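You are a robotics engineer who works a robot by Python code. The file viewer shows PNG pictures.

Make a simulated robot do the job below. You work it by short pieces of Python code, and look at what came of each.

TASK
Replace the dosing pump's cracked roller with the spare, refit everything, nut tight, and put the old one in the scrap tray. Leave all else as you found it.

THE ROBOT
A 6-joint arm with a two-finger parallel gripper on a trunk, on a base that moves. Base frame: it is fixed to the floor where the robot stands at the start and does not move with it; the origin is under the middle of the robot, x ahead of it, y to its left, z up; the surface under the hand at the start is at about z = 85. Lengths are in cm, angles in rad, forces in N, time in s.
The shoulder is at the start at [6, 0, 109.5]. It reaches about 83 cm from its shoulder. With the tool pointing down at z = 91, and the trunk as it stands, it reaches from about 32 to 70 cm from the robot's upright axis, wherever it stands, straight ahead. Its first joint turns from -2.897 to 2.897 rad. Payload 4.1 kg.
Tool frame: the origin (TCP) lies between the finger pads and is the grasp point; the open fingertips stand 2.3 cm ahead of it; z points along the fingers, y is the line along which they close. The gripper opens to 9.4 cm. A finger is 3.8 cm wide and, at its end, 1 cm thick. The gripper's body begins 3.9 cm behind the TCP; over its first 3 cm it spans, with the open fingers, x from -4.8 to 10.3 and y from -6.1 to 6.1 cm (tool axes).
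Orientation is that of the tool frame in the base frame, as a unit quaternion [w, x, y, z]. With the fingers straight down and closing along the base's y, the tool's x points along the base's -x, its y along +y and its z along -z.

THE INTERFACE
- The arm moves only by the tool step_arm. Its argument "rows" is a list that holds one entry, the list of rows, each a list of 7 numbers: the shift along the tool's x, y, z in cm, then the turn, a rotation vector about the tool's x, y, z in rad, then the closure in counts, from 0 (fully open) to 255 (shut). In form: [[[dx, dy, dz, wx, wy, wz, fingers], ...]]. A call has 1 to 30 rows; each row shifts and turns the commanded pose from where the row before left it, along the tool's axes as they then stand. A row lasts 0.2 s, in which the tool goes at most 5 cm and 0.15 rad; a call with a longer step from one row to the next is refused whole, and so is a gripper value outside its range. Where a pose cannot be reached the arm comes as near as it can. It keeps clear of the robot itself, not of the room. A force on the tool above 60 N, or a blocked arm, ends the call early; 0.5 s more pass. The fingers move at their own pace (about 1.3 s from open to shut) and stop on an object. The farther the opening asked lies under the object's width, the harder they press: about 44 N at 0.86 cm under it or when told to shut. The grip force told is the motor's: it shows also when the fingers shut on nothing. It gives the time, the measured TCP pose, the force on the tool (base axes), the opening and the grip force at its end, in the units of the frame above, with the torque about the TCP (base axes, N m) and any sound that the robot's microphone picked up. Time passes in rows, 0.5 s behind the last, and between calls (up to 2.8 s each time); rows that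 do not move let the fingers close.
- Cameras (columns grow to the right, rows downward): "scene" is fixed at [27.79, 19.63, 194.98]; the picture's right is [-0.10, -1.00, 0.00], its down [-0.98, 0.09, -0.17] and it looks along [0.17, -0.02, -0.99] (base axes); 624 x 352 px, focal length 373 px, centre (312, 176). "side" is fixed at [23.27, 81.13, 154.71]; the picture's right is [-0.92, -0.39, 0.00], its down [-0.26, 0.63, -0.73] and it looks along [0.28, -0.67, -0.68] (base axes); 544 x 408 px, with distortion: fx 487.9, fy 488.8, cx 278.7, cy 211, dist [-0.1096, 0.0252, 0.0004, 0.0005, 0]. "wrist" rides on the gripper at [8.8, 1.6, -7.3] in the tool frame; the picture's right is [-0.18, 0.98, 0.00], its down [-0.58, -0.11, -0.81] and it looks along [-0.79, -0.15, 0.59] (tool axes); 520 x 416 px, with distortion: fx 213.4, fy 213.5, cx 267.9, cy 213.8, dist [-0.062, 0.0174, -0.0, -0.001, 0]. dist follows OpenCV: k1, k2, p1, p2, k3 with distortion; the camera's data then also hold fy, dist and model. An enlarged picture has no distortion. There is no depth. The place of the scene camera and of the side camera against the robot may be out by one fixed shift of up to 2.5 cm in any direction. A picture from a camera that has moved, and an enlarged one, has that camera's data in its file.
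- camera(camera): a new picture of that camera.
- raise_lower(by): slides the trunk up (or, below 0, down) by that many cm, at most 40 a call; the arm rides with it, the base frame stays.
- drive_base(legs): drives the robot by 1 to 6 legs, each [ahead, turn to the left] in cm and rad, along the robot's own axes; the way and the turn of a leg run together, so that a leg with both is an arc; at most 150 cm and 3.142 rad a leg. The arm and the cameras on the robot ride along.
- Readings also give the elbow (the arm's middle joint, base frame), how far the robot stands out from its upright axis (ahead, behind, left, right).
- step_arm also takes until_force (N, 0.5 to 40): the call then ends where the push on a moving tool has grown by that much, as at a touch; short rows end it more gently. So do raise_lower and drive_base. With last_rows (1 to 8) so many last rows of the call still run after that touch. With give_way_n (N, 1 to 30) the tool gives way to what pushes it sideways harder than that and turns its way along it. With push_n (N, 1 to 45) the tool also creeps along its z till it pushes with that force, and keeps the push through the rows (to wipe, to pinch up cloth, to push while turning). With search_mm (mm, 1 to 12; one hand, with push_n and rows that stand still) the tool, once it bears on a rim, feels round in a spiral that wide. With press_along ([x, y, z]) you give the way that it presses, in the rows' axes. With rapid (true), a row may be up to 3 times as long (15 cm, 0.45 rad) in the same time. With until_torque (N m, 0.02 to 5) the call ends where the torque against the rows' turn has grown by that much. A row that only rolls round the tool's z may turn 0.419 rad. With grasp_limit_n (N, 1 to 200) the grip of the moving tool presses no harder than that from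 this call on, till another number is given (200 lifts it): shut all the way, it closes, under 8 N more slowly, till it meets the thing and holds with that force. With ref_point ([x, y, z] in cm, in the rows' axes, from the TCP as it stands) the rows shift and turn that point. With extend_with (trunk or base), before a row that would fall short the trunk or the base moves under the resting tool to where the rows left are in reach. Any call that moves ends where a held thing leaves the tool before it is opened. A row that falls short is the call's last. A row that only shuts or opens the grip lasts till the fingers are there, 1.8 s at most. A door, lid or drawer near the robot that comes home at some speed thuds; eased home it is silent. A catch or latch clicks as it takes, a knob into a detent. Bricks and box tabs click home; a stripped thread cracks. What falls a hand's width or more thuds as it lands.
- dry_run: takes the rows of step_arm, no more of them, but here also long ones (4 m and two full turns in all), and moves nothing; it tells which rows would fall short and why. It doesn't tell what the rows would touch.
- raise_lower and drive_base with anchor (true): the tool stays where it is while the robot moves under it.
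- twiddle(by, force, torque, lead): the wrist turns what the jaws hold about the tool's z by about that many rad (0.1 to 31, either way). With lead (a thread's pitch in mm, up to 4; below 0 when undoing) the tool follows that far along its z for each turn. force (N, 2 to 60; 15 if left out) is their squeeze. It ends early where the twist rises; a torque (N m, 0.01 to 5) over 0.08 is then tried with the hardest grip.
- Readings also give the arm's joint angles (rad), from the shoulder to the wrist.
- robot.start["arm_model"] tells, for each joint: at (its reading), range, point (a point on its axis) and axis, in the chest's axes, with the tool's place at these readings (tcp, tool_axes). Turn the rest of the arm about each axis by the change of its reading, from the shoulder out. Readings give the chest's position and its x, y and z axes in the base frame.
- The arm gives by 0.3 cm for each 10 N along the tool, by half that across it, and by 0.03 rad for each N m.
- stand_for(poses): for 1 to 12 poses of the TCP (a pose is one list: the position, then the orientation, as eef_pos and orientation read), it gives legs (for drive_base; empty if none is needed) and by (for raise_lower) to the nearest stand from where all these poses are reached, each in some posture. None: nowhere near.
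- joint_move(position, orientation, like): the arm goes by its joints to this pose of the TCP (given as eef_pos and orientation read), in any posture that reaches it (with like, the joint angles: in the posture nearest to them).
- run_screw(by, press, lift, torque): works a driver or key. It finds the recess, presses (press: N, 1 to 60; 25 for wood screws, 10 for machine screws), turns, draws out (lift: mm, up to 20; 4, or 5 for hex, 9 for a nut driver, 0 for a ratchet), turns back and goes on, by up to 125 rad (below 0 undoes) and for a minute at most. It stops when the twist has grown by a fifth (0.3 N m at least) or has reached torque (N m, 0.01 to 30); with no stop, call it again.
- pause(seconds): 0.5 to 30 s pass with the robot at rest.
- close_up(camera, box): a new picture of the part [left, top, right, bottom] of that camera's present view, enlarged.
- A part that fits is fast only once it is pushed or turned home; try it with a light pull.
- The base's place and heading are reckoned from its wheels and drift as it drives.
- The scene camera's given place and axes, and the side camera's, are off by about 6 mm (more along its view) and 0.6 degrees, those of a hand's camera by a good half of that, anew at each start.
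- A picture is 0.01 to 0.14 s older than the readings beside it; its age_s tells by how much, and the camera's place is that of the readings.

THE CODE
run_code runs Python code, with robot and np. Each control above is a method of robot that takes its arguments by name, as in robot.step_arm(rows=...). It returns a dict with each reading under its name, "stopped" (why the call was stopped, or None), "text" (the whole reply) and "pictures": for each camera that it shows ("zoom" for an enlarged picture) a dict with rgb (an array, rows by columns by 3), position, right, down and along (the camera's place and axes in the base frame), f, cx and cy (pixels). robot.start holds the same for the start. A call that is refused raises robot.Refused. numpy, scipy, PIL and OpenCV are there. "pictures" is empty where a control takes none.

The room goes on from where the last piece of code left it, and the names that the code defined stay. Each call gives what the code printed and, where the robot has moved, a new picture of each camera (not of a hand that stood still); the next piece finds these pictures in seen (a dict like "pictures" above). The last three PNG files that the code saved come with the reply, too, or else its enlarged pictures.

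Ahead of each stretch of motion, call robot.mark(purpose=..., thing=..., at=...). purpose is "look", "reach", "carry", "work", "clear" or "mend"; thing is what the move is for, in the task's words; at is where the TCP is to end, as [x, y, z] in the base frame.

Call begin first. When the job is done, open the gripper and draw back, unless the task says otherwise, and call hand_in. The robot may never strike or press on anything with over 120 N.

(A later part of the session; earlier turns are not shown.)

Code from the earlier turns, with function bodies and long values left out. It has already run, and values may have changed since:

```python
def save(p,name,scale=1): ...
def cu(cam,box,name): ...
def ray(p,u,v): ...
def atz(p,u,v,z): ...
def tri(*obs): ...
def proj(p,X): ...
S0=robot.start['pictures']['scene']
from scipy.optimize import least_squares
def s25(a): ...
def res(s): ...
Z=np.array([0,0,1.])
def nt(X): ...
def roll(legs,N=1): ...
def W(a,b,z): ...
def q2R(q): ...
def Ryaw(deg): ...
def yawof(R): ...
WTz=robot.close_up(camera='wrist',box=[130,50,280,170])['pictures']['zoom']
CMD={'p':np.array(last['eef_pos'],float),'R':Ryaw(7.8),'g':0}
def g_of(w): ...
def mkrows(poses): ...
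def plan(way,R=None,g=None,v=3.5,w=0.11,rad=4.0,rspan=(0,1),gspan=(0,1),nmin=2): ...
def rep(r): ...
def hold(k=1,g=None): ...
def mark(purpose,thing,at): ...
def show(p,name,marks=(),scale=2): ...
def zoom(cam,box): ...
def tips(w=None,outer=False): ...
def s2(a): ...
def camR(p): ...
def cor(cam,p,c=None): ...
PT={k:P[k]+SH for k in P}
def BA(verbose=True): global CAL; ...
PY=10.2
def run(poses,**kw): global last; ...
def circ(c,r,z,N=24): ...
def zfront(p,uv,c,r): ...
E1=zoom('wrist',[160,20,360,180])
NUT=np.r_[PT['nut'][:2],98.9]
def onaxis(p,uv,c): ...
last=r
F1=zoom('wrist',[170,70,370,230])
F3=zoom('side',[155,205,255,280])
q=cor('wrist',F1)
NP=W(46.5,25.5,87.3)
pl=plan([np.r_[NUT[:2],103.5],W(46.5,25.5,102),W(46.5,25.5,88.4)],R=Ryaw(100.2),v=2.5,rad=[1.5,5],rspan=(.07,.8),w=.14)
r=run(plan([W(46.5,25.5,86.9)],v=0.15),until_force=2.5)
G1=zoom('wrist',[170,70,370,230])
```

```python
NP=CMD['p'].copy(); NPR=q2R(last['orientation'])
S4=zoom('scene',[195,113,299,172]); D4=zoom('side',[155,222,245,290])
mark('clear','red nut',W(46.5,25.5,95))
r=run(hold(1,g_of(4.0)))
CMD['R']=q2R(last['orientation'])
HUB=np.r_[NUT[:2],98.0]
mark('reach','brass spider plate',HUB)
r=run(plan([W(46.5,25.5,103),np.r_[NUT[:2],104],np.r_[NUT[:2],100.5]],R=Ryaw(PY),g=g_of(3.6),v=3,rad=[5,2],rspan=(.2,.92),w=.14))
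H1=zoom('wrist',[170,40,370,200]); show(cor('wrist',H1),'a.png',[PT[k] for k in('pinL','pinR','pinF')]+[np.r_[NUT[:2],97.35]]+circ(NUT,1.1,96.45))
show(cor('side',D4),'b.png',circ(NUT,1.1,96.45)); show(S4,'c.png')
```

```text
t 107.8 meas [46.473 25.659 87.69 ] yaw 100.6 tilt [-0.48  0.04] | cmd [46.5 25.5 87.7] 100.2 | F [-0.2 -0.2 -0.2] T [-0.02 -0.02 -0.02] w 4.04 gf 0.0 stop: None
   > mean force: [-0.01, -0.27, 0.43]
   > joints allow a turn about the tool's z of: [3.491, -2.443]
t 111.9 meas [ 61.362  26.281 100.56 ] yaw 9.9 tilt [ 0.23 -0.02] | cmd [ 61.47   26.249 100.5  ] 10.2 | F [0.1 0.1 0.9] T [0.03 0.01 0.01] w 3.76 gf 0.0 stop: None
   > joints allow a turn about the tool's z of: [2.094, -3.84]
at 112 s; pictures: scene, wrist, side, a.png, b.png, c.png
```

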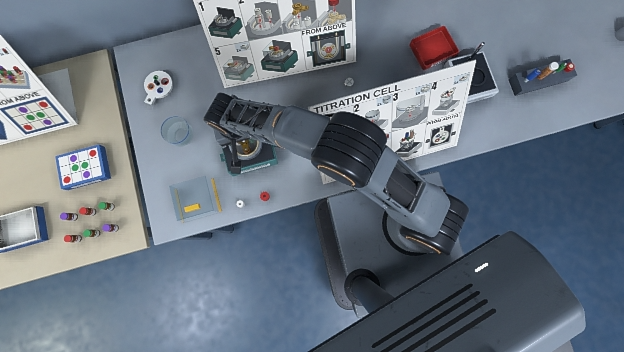

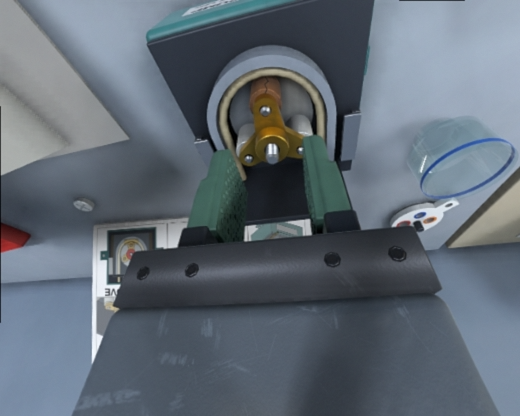

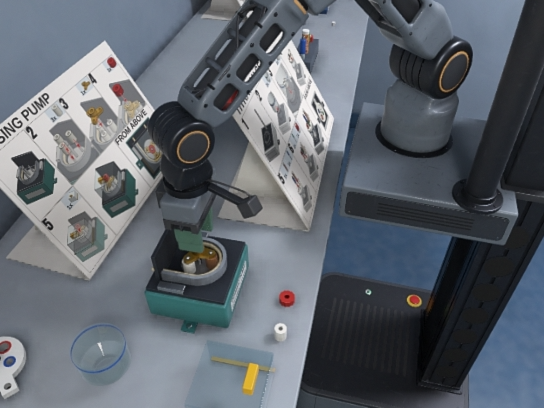

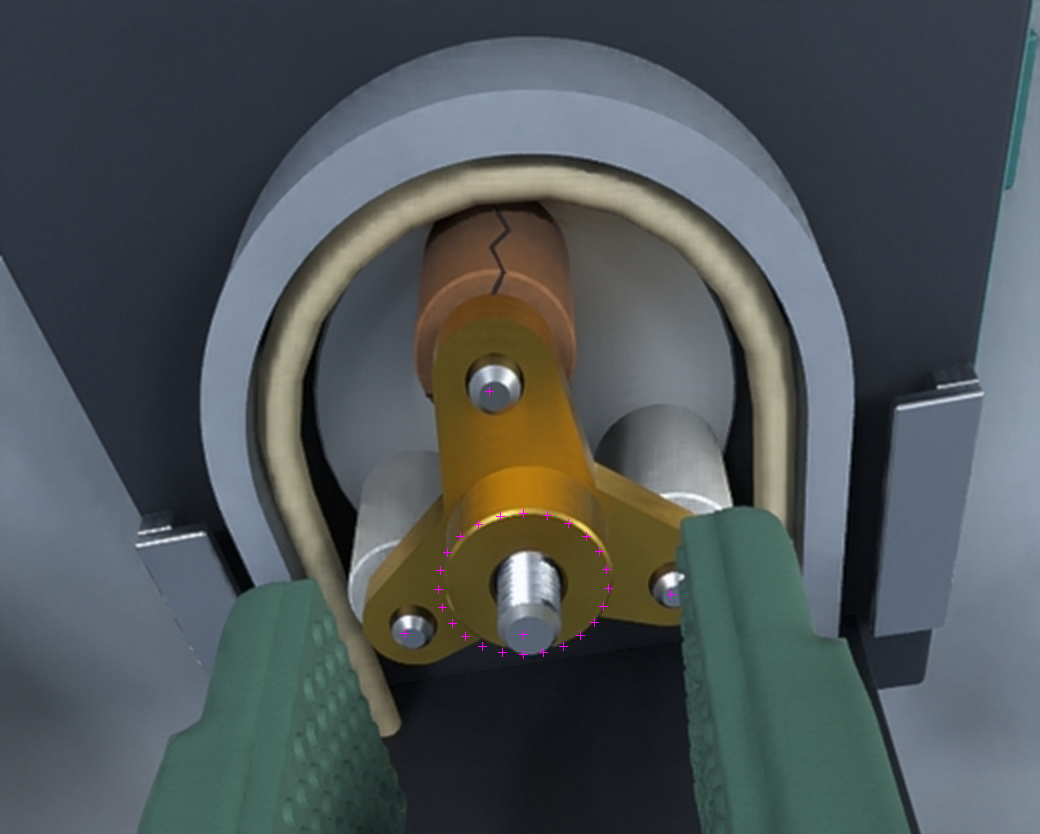

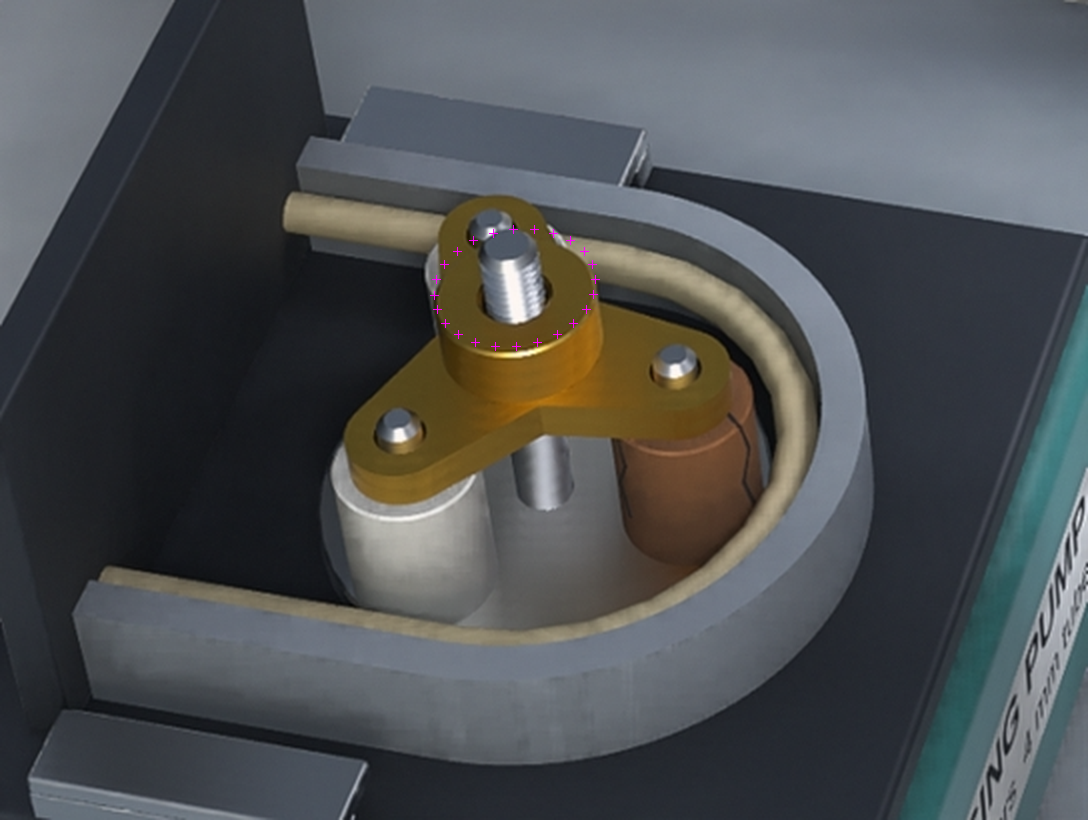

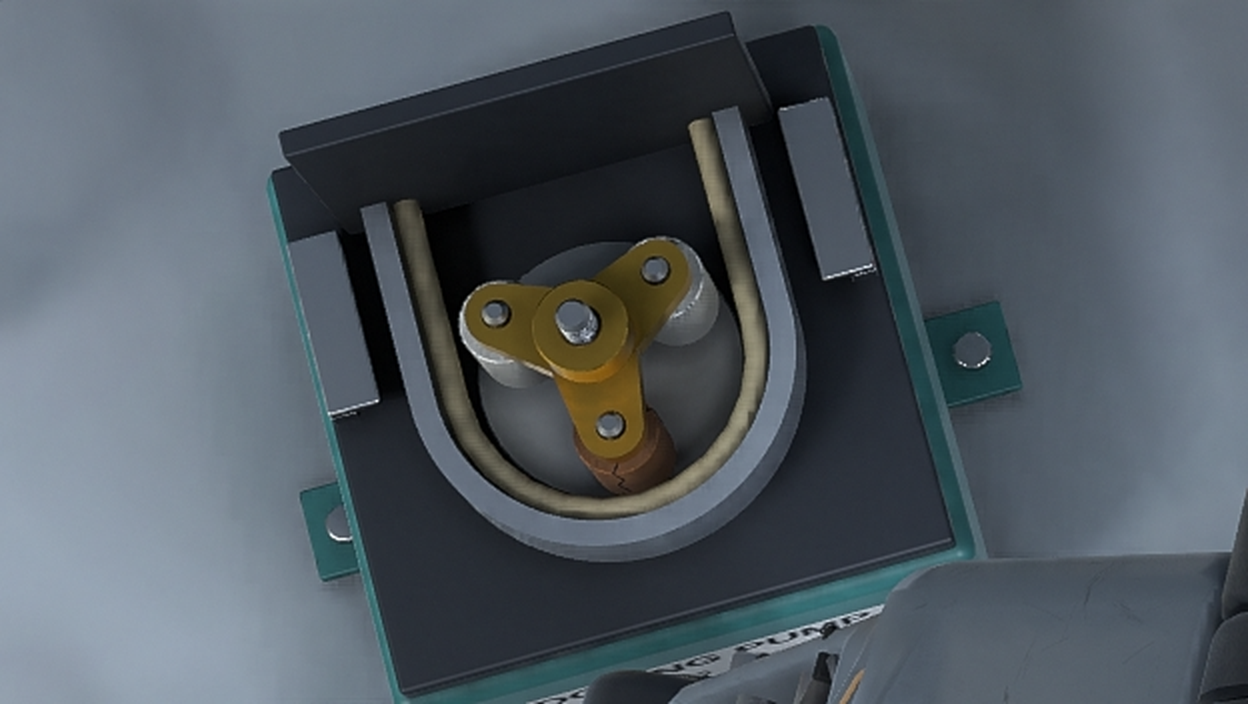

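```python
PT['shaft']=np.r_[NUT[:2],97.35]
# rail corners as further fixed marks
for k,obs in {'railLo':[(cor('wrist',E1),*s2((1020,428))),(cor('scene',S4),*s2((328,414))),(cor('side',D4),*s2((349,815)))],'railRo':[(cor('wrist',E1),*s2((219,635))),(cor('scene',S4),*s2((873,265))),(cor('side',D4),*s2((644,129)))]}.items():
    X,e=tri(*obs); PT[k]=X; print(k,nt(X),np.round(e,2))
def locate(p,obs,apply=False,sz=0.1):
    q=cor('wrist',p)
    def rs(d): return np.r_[np.concatenate([(proj(q,PT[k]-d)-s2(uv))/(1 if not k.startswith('rail') else 2) for k,uv in obs.items()]),d/np.array([.15,.15,sz])]
    f=least_squares(rs,np.zeros(3)); print('tool is off its command by',nt(f.x),'res',np.round(f.fun[:-3],1))
    if apply: CMD['p']=CMD['p']+f.x; p['cmd']=(p['cmd'][0]+f.x,p['cmd'][1])
    return f.x
d=locate(H1,{'pinF':(494,395),'pinR':(409,636),'shaft':(528,635),'railLo':(983,392),'railRo':(137,544)},True)
NP=NP+d
HUB=np.r_[NUT[:2],98.0]
r=run(plan([HUB],g=g_of(3.0),v=.6),until_force=4)
H2=zoom('wrist',[170,70,370,230]); show(cor('wrist',H2),'a.png',[PT[k] for k in('pinL','pinR','pinF','shaft')])
r=run(hold(3,255),grasp_limit_n=20)
H3=zoom('wrist',[170,70,370,230]); show(cor('wrist',H3),'b.png',[PT[k] for k in('pinL','pinR','pinF','shaft')])
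show(zoom('side',[155,222,245,290]),'c.png')
```

```text
railLo [62.02  32.87  93.011] [0.03 0.08 0.05]
railRo [62.099 19.561 92.708] [0.03 0.03 0.01]
tool is off its command by [-0.067 -0.041  0.04 ] res [ 0.3 -0.4 -0.4 -0.5  0.1  0.4  0.3  1.6 -0.6 -0.4]
t 113.6 meas [61.608 26.347 97.99 ] yaw 9.9 tilt [ 0.23 -0.02] | cmd [61.47  26.249 98.   ] 10.2 | F [ 0.2  0.1 -0.2] T [-0.02  0.01 -0.01] w 3.1 gf 0.1 stop: None
   > joints allow a turn about the tool's z of: [2.094, -3.84]
t 115.0 meas [61.51  26.314 98.04 ] yaw 9.9 tilt [ 0.34 -0.03] | cmd [61.47  26.249 98.   ] 10.2 | F [-0.7 -0.9  0.1] T [-0.    0.04 -0.02] w 2.18 gf 17.4 stop: None
   > mean force: [0.03, 0.04, 0.33]
   > joints allow a turn about the tool's z of: [2.094, -3.84]
at 115 s; pictures: scene, wrist, side, a.png, b.png, c.png
```

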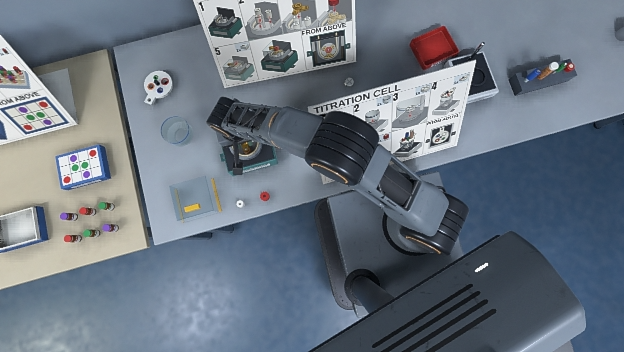

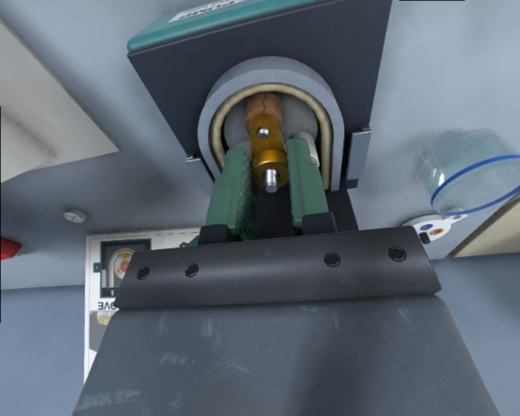

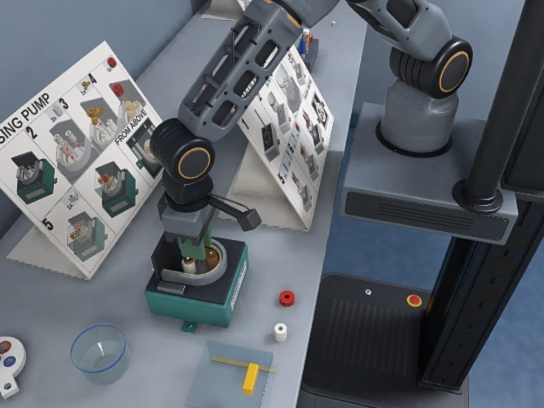

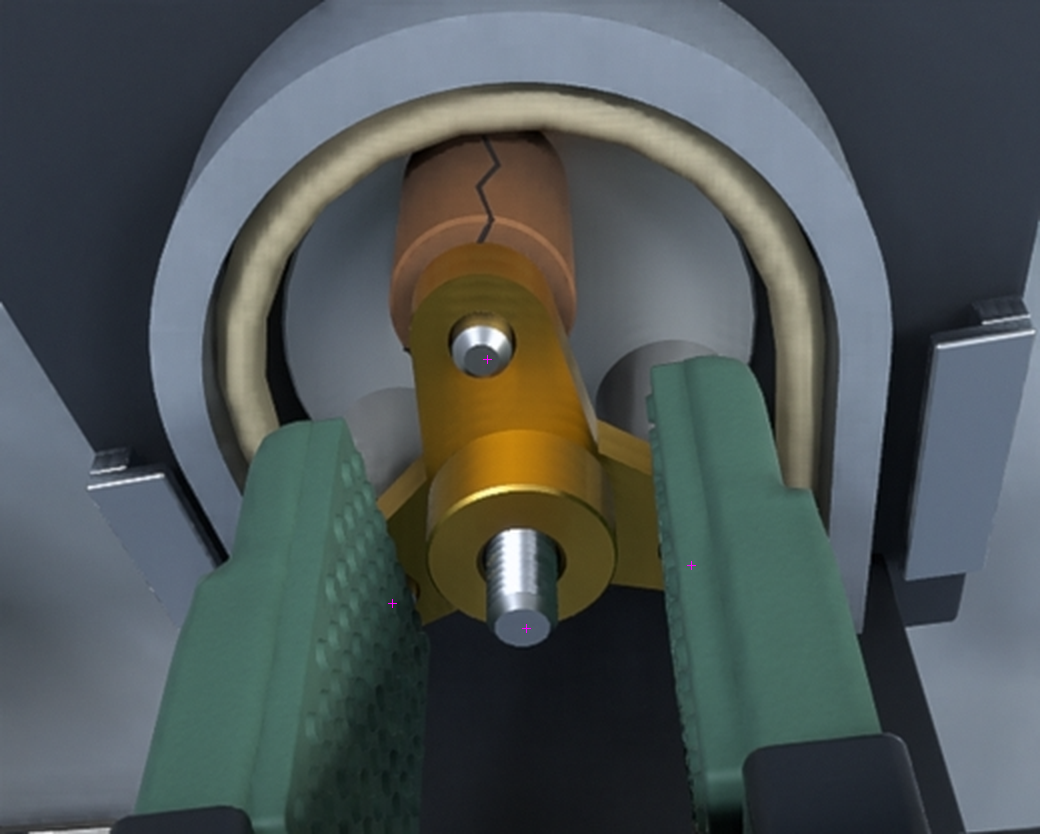

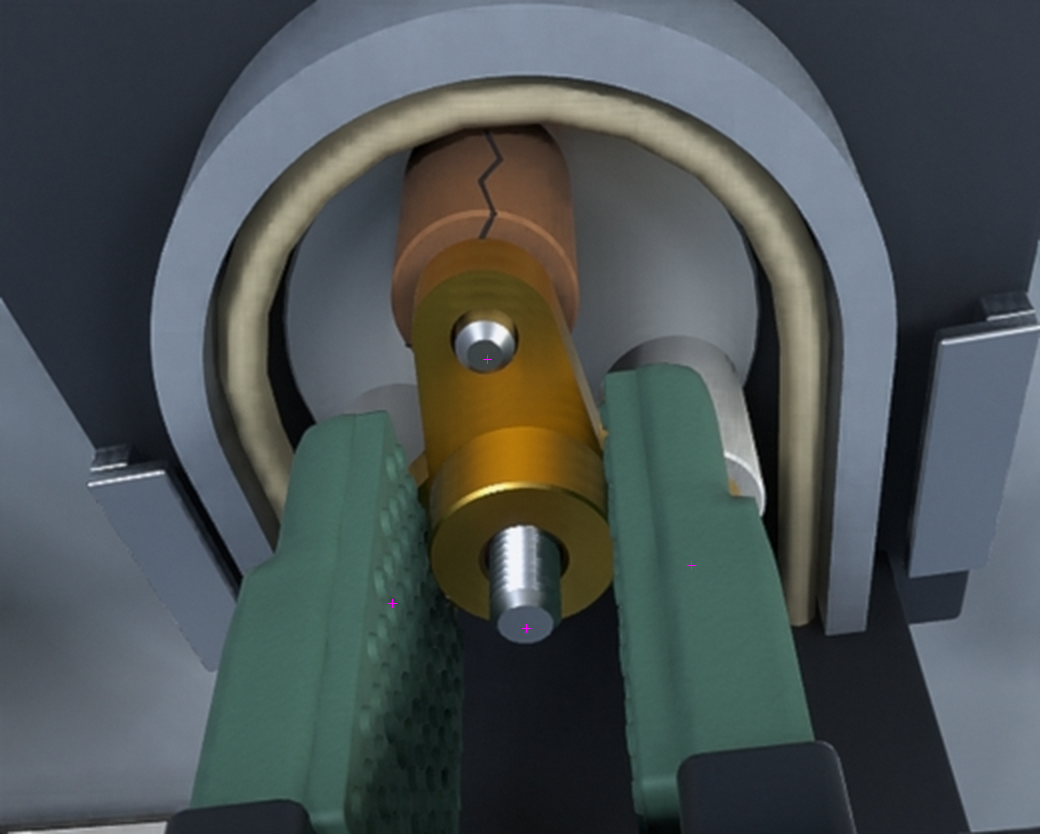

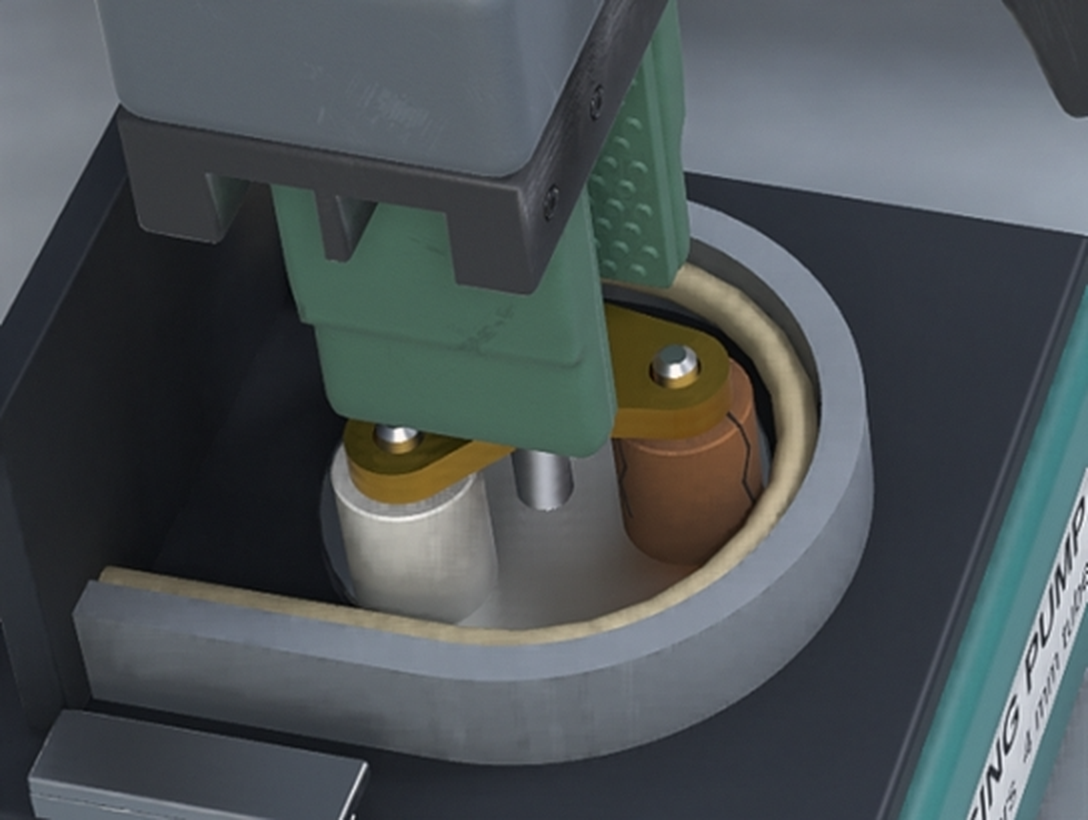

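```python
SP=W(47,18.3,88.3)
mark('carry','brass spider plate (set it aside on the bench)',SP)
r=run(plan([HUB+3.3*Z],v=.45),until_force=8)
H4=zoom('wrist',[170,70,370,230]); show(H4,'a.png')
if not r['stopped'] and r['gripper_width']>2.0:
    r=run(plan([HUB+5.5*Z,W(47,18.3,102.5),W(47,18.3,89.1)],v=2.5,rad=[1.2,5]))
    r=run(plan([W(47,18.3,87.8)],v=0.13),until_force=2.5)
    H5=zoom('wrist',[170,70,370,230]); show(H5,'b.png')
    D5=zoom('side',[155,222,245,290]); show(D5,'c.png')
```

```text
t 117.5 meas [ 61.444  26.449 101.39 ] yaw 9.9 tilt [ 0.23 -0.02] | cmd [ 61.47   26.249 101.3  ] 10.2 | F [ 0.7  0.1 -1.1] T [0.   0.02 0.02] w 2.18 gf 17.2 stop: None
   > joints allow a turn about the tool's z of: [2.094, -3.84]
t 120.8 meas [46.894 18.56  89.03 ] yaw 9.9 tilt [ 0.23 -0.02] | cmd [47.  18.3 89.1] 10.2 | F [ 0.2 -0.6 -1.1] T [-0.01 -0.01  0.  ] w 2.18 gf 17.5 stop: None
   > joints allow a turn about the tool's z of: [1.92, -0.873]
t 123.2 meas [46.88  18.482 88.19 ] yaw 9.9 tilt [ 0.23 -0.02] | cmd [47.   18.3  88.19] 10.2 | F [ 0.6 -0.1 -0.1] T [-0.05 -0.03 -0.01] w 2.18 gf 17.9 stop: stopped in row 10: the force on the tool changed by as much as was asked; the commanded pose now lies on the row's line, as far along as the tool got
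   > joints allow a turn about the tool's z of: [1.92, -0.873]
   > stopped in row 10: the force on the tool changed by as much as was asked; the commanded pose now lies on the row's line, as far along as the tool got
at 123 s; pictures: scene, wrist, side, a.png, b.png, c.png
```

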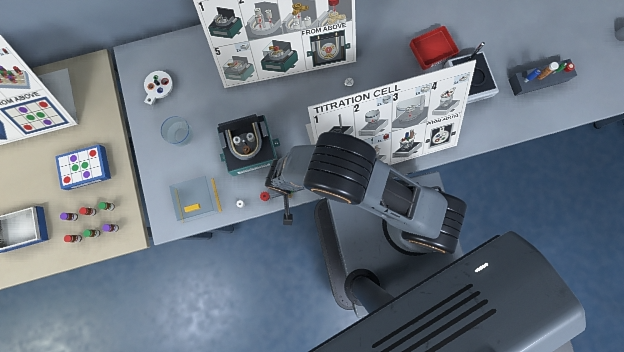

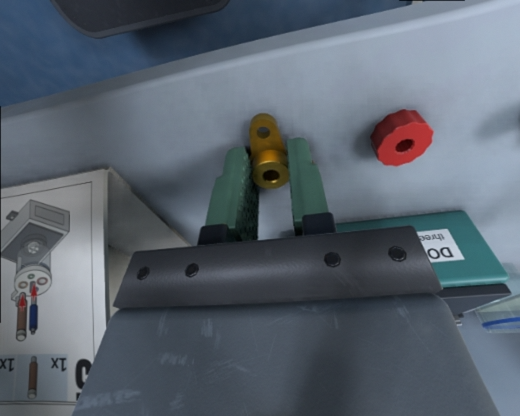

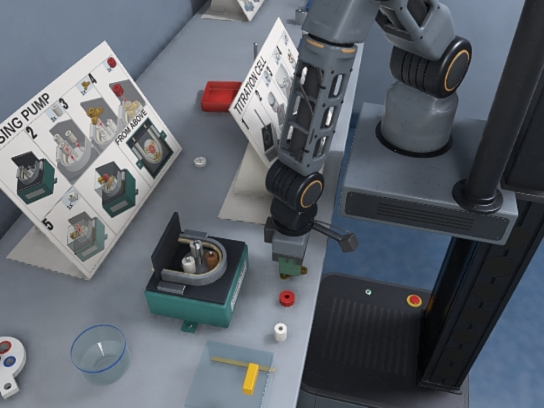

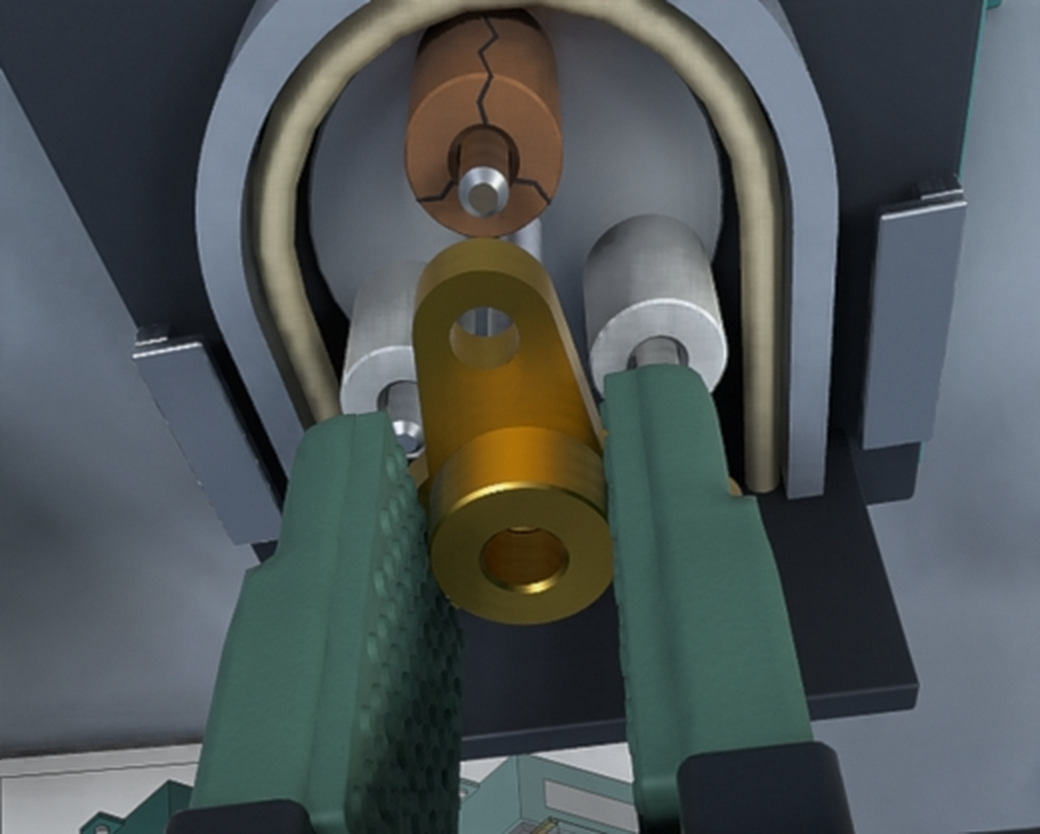

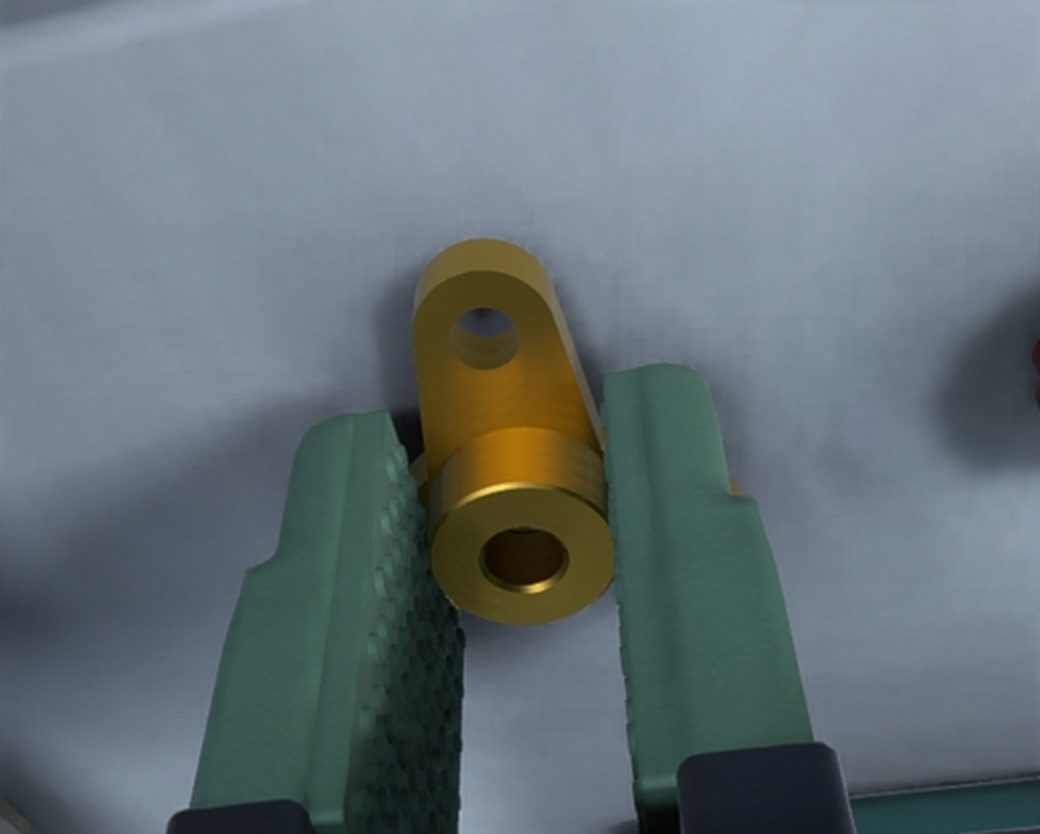

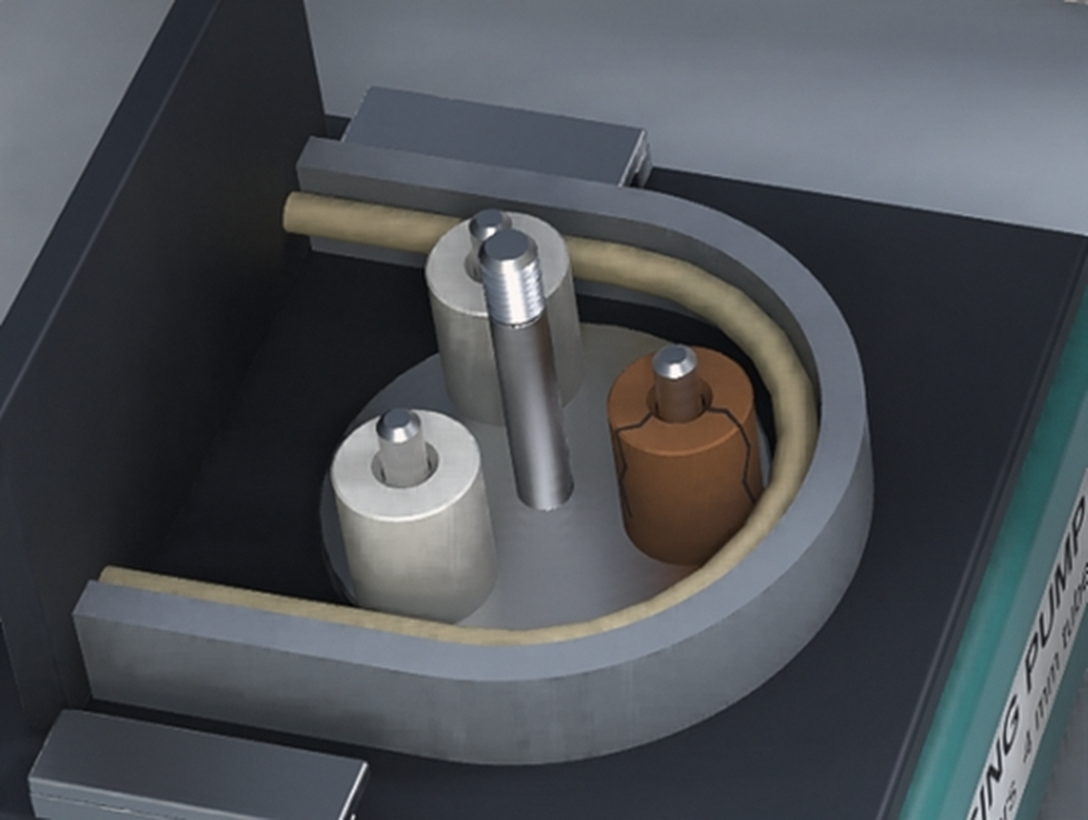

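```python
SP=CMD['p'].copy()
locate(H4,{'pinF':(483,197),'pinR':(405,440),'railLo':(967,201),'railRo':(133,356),'raceL':(824,495)})
locate(H3,{'pinF':(485,355),'shaft':(526,624),'railLo':(1040,325),'railRo':(89,485),'raceL':(865,631)})
mark('clear','brass spider plate',W(47,18.3,95))
r=run(hold(1,g_of(3.3)))
H6=zoom('wrist',[170,70,370,230]); show(H6,'b.png')
ROL=np.r_[PT['pinF'][:2],96.2]
mark('reach','cracked roller',ROL)
r=run(plan([W(47,18.3,101),np.r_[ROL[:2],102.5],np.r_[ROL[:2],98.6]],v=3,rad=[5,2.5]))
I1=zoom('wrist',[170,70,370,230]); show(cor('wrist',I1),'a.png',[PT[k] for k in('pinL','pinR','pinF','shaft','railLo','railRo','raceL')])
```

```text
tool is off its command by [0.039 0.05  0.026] res [ 1.5 -0.7 -1.2  0.1  0.6  1.4  0.  -0.7 -1.1  0.5]
tool is off its command by [ 0.096 -0.013 -0.029] res [ 0.8 -1.1 -0.1  0.   0.6  2.4 -0.2 -0.9 -1.4  0.7]
t 123.7 meas [46.874 18.503 88.18 ] yaw 9.9 tilt [ 0.23 -0.02] | cmd [47.   18.3  88.19] 10.2 | F [-0.1  0.4  0.3] T [0.   0.01 0.02] w 3.31 gf 0.0 stop: None
   > mean force: [0.08, -0.49, 0.37]
   > joints allow a turn about the tool's z of: [1.92, -0.873]
t 126.6 meas [59.234 26.221 98.69 ] yaw 9.9 tilt [ 0.22 -0.14] | cmd [59.269 26.255 98.6  ] 10.2 | F [-0.3 -0.3  0.1] T [ 0.01 -0.    0.03] w 3.31 gf 0.0 stop: None
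   > joints allow a turn about the tool's z of: [2.094, -3.84]
at 127 s; pictures: scene, wrist, side, b.png, a.png
```

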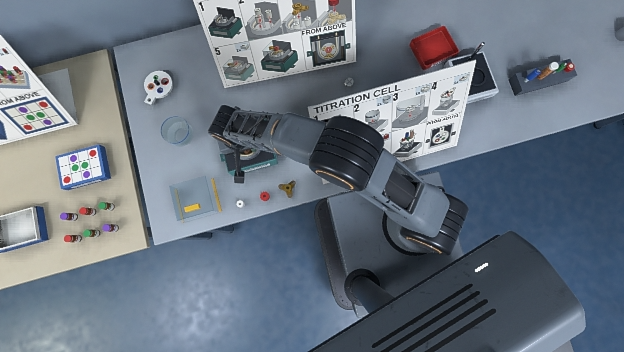

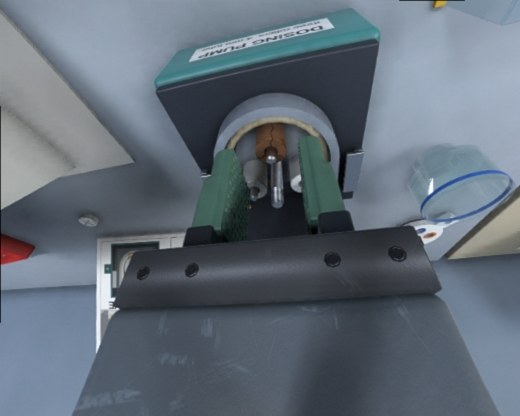

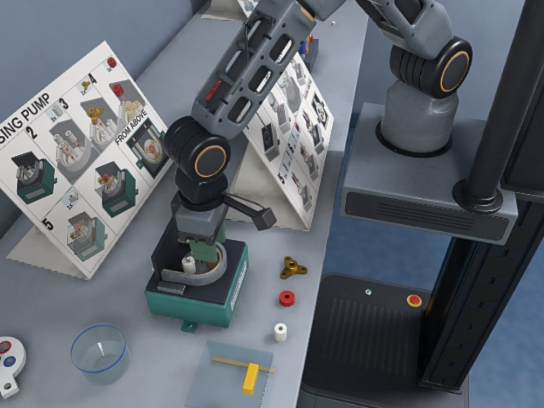

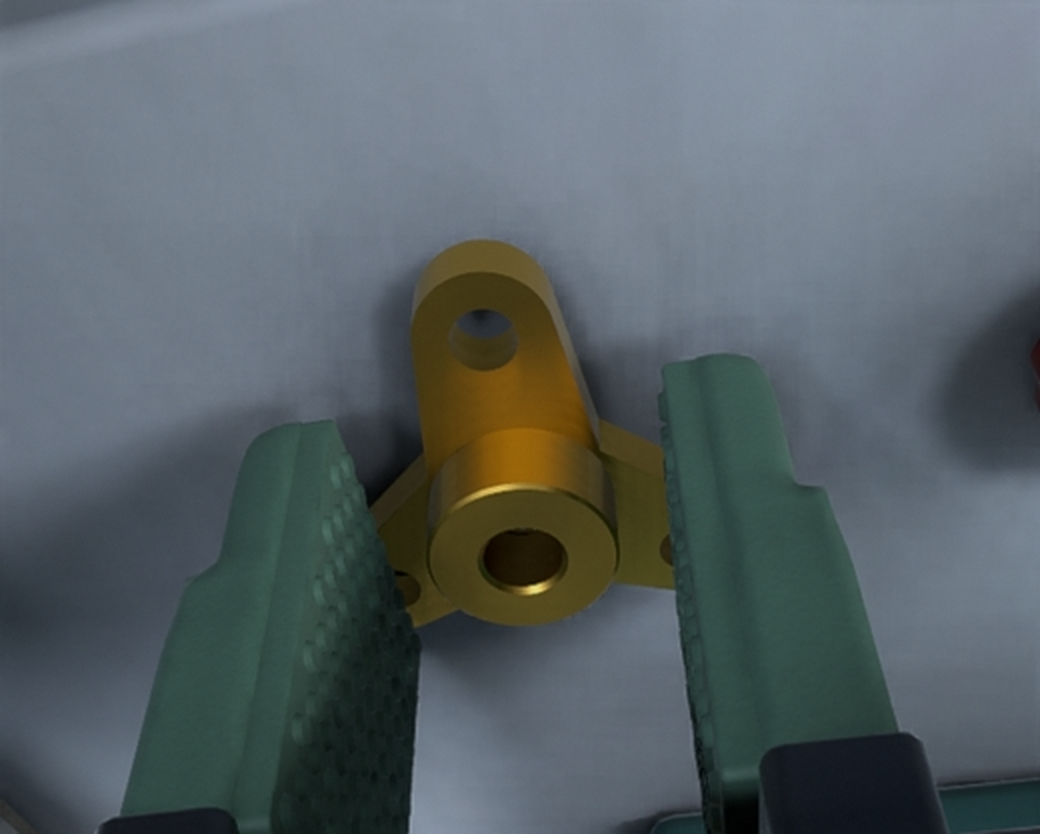

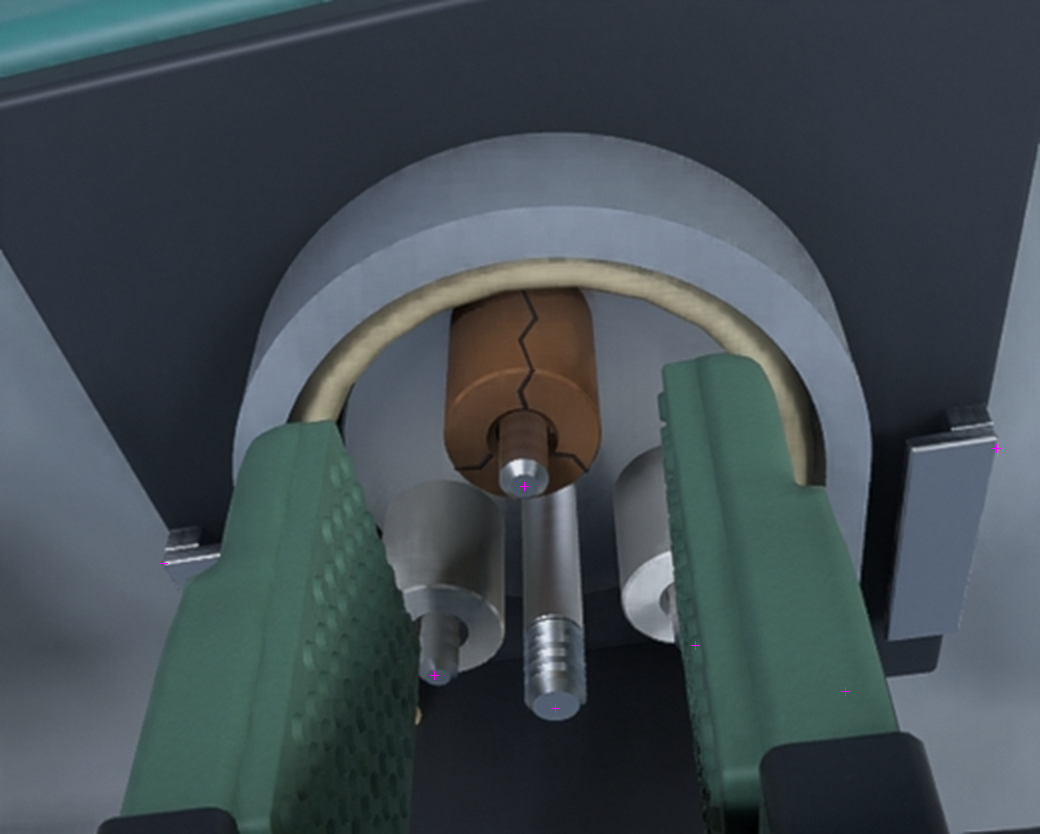

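```python
locate(I1,{'pinF':(523,487),'pinR':(437,675),'shaft':(556,706),'railRo':(165,565)},True)
r=run(plan([ROL],g=g_of(2.8),v=.6),until_force=4)
if not r['stopped']:
    r=run(hold(3,255),grasp_limit_n=15)
    I2=zoom('wrist',[170,70,370,230]); show(cor('wrist',I2),'a.png',[PT[k] for k in('pinF','shaft','railLo','railRo')])
    mark('work','cracked roller (draw it off its pin)',ROL+4*Z)
    r=run(plan([ROL+4*Z],v=.5),until_force=8)
    I3=zoom('wrist',[170,70,370,230]); show(cor('wrist',I3),'b.png',[PT[k] for k in('pinF','shaft','railLo','railRo')])
q=cor('wrist',WTz); s=cor('scene',S0)
TC=[]
for a,b in [((147,212),(1148,127)),((369,278),(1023,105)),((238,328),(1112,63)),((295,143),(1060,166))]:
    X,e=tri((q,*a),(s,*s25(b))); TC.append(X); print(nt(X),np.round(e,2))
print(nt(np.mean(TC,0)))
```

```text
tool is off its command by [-0.041  0.004  0.05 ] res [ 0.8 -0.2 -0.8 -0.  -0.2  0.6  0.1 -0.6]
t 128.5 meas [59.229 26.304 96.13 ] yaw 9.9 tilt [ 0.22 -0.14] | cmd [59.269 26.255 96.2  ] 10.2 | F [ 0.4 -0.1 -0.4] T [-0.02 -0.02  0.02] w 2.73 gf 0.0 stop: None
   > joints allow a turn about the tool's z of: [2.094, -3.84]
t 129.9 meas [59.276 26.336 96.13 ] yaw 9.9 tilt [ 0.21 -0.25] | cmd [59.269 26.255 96.2  ] 10.2 | F [-0.1  0.  -0.1] T [-0.02  0.    0.04] w 1.91 gf 12.1 stop: None
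   > mean force: [-0.15, 0.04, 0.29]
   > joints allow a turn about the tool's z of: [2.094, -3.84]
t 132.2 meas [ 59.271  26.255 100.18 ] yaw 9.9 tilt [ 0.22 -0.14] | cmd [ 59.269  26.255 100.2  ] 10.2 | F [ 0.1 -0.  -0.4] T [-0.02  0.02  0.  ] w 1.91 gf 12.4 stop: None
   > joints allow a turn about the tool's z of: [2.094, -3.84]
[ 75.328 -47.369  81.845] [0.11 0.11]
[ 81.169 -31.083  86.632] [0.43 0.43]
[ 82.041 -42.118  88.696] [0.16 0.16]
[ 72.169 -33.13   85.274] [0.07 0.07]
[ 77.677 -38.425  85.612]
at 132 s; pictures: scene, wrist, side, a.png, b.png
```

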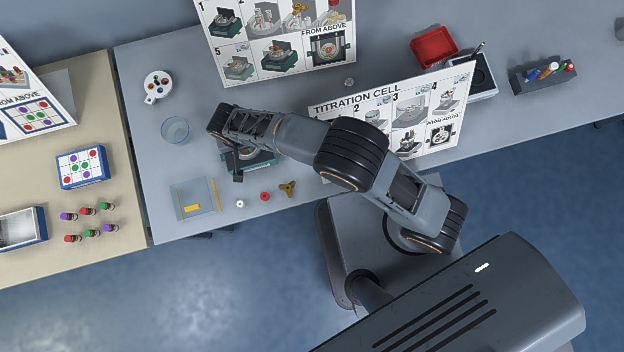

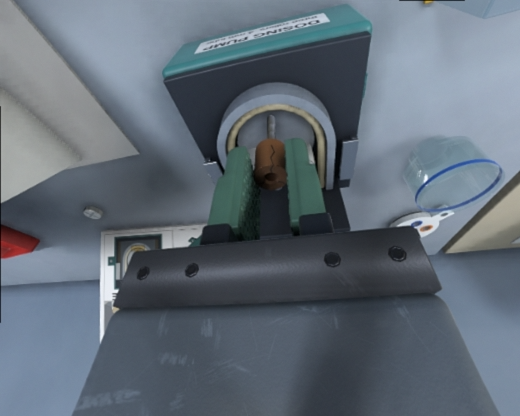

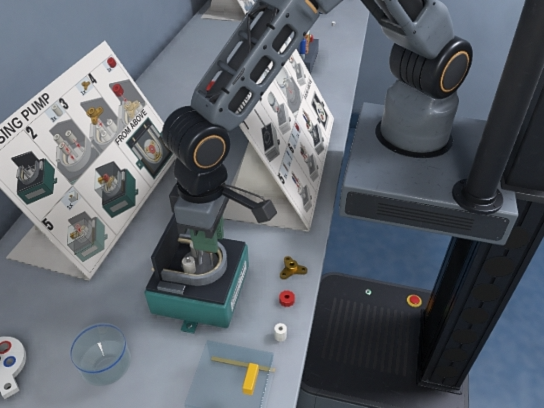

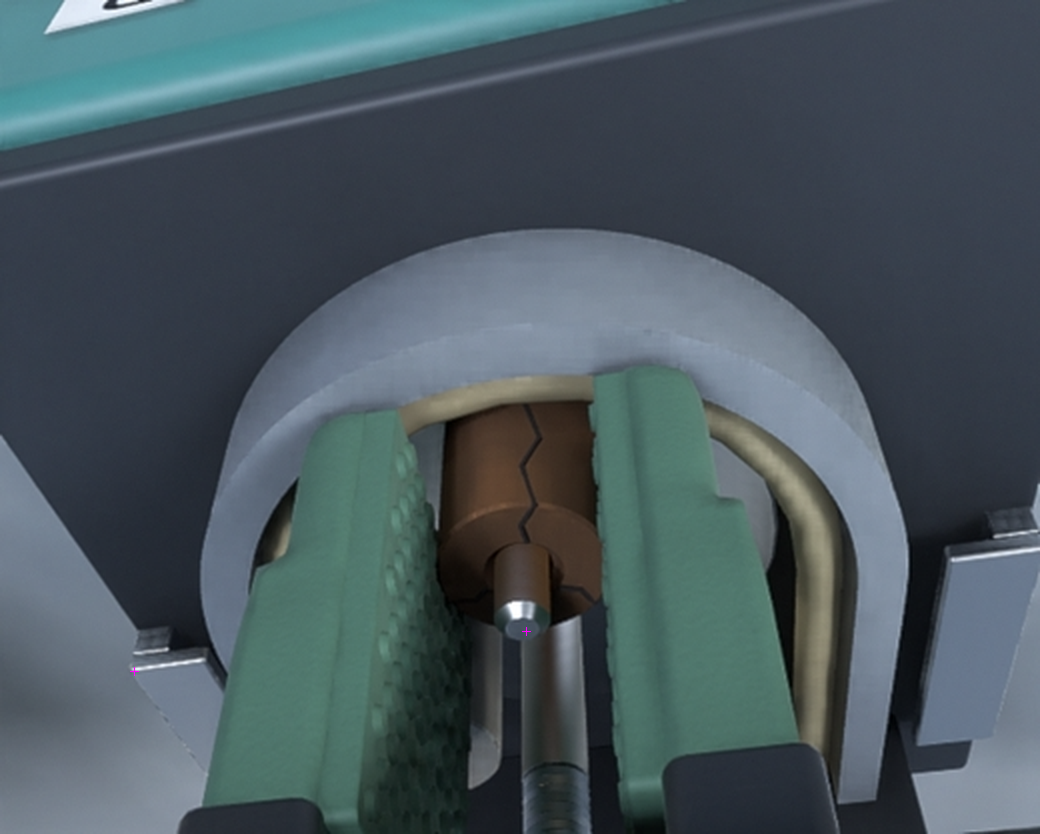

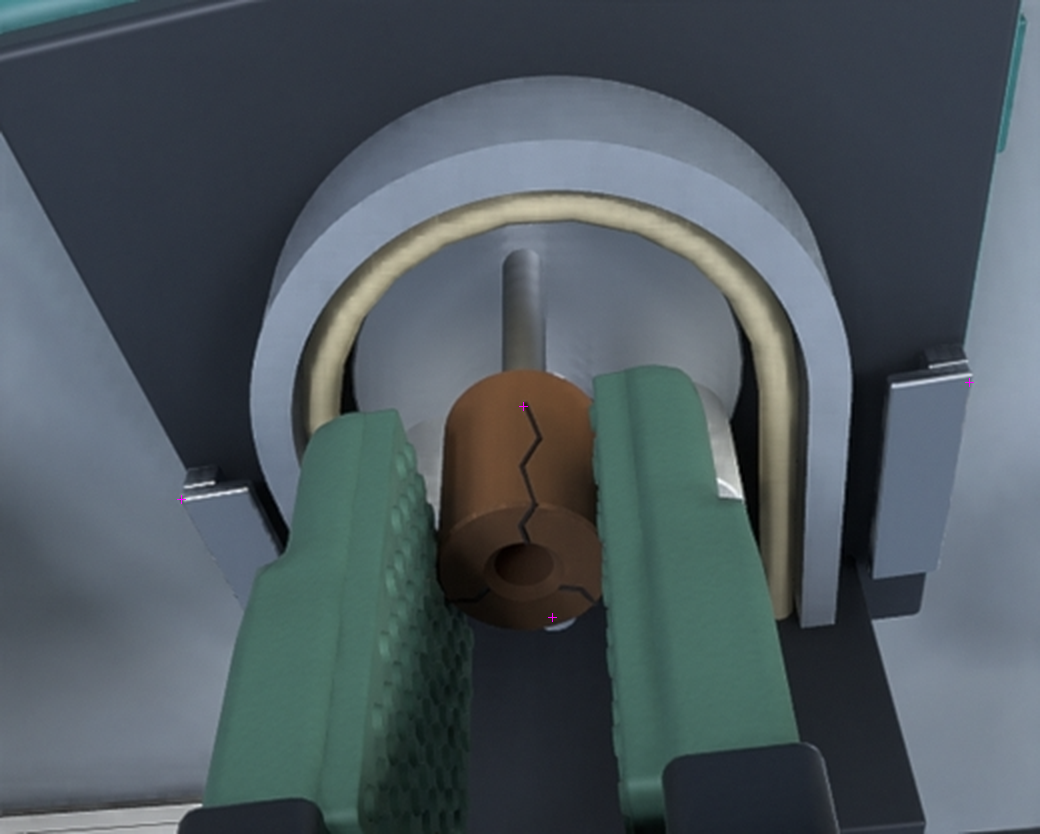

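```python
OP=W(50.1,32.9,88.8)
mark('carry','cracked roller (stand it by the spare until the pump is refitted)',OP)
r=run(plan([W(58,26.8,101),W(50.1,32.9,100),W(50.1,32.9,89.6)],v=2.5,rad=[1,4]))
r=run(plan([W(50.1,32.9,88.3)],v=0.13),until_force=2.5)
J1=zoom('wrist',[150,20,390,212]); show(cor('wrist',J1),'a.png',[PT['spare']]+circ(PT['spare'],1.0,PT['spare'][2])+circ(PT['spare'],1.0,84.9))
show(zoom('side',[155,222,245,290]),'b.png')
```

```text
t 134.9 meas [50.108 33.179 89.58 ] yaw 9.8 tilt [ 0.22 -0.14] | cmd [50.1 32.9 89.6] 10.2 | F [ 0.6 -0.3  0.7] T [-0.   -0.01 -0.02] w 1.91 gf 12.8 stop: None
   > joints allow a turn about the tool's z of: [1.92, -4.014]
t 137.3 meas [50.231 33.074 88.86 ] yaw 9.8 tilt [ 0.21 -0.25] | cmd [50.1  32.9  88.86] 10.2 | F [ 0.8 -0.   0. ] T [ 0.02 -0.02  0.02] w 1.91 gf 12.6 stop: stopped in row 10: the force on the tool changed by as much as was asked; the commanded pose now lies on the row's line, as far along as the tool got
   > joints allow a turn about the tool's z of: [1.92, -4.014]
   > stopped in row 10: the force on the tool changed by as much as was asked; the commanded pose now lies on the row's line, as far along as the tool got
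at 137 s; pictures: scene, wrist, side, a.png, b.png
```

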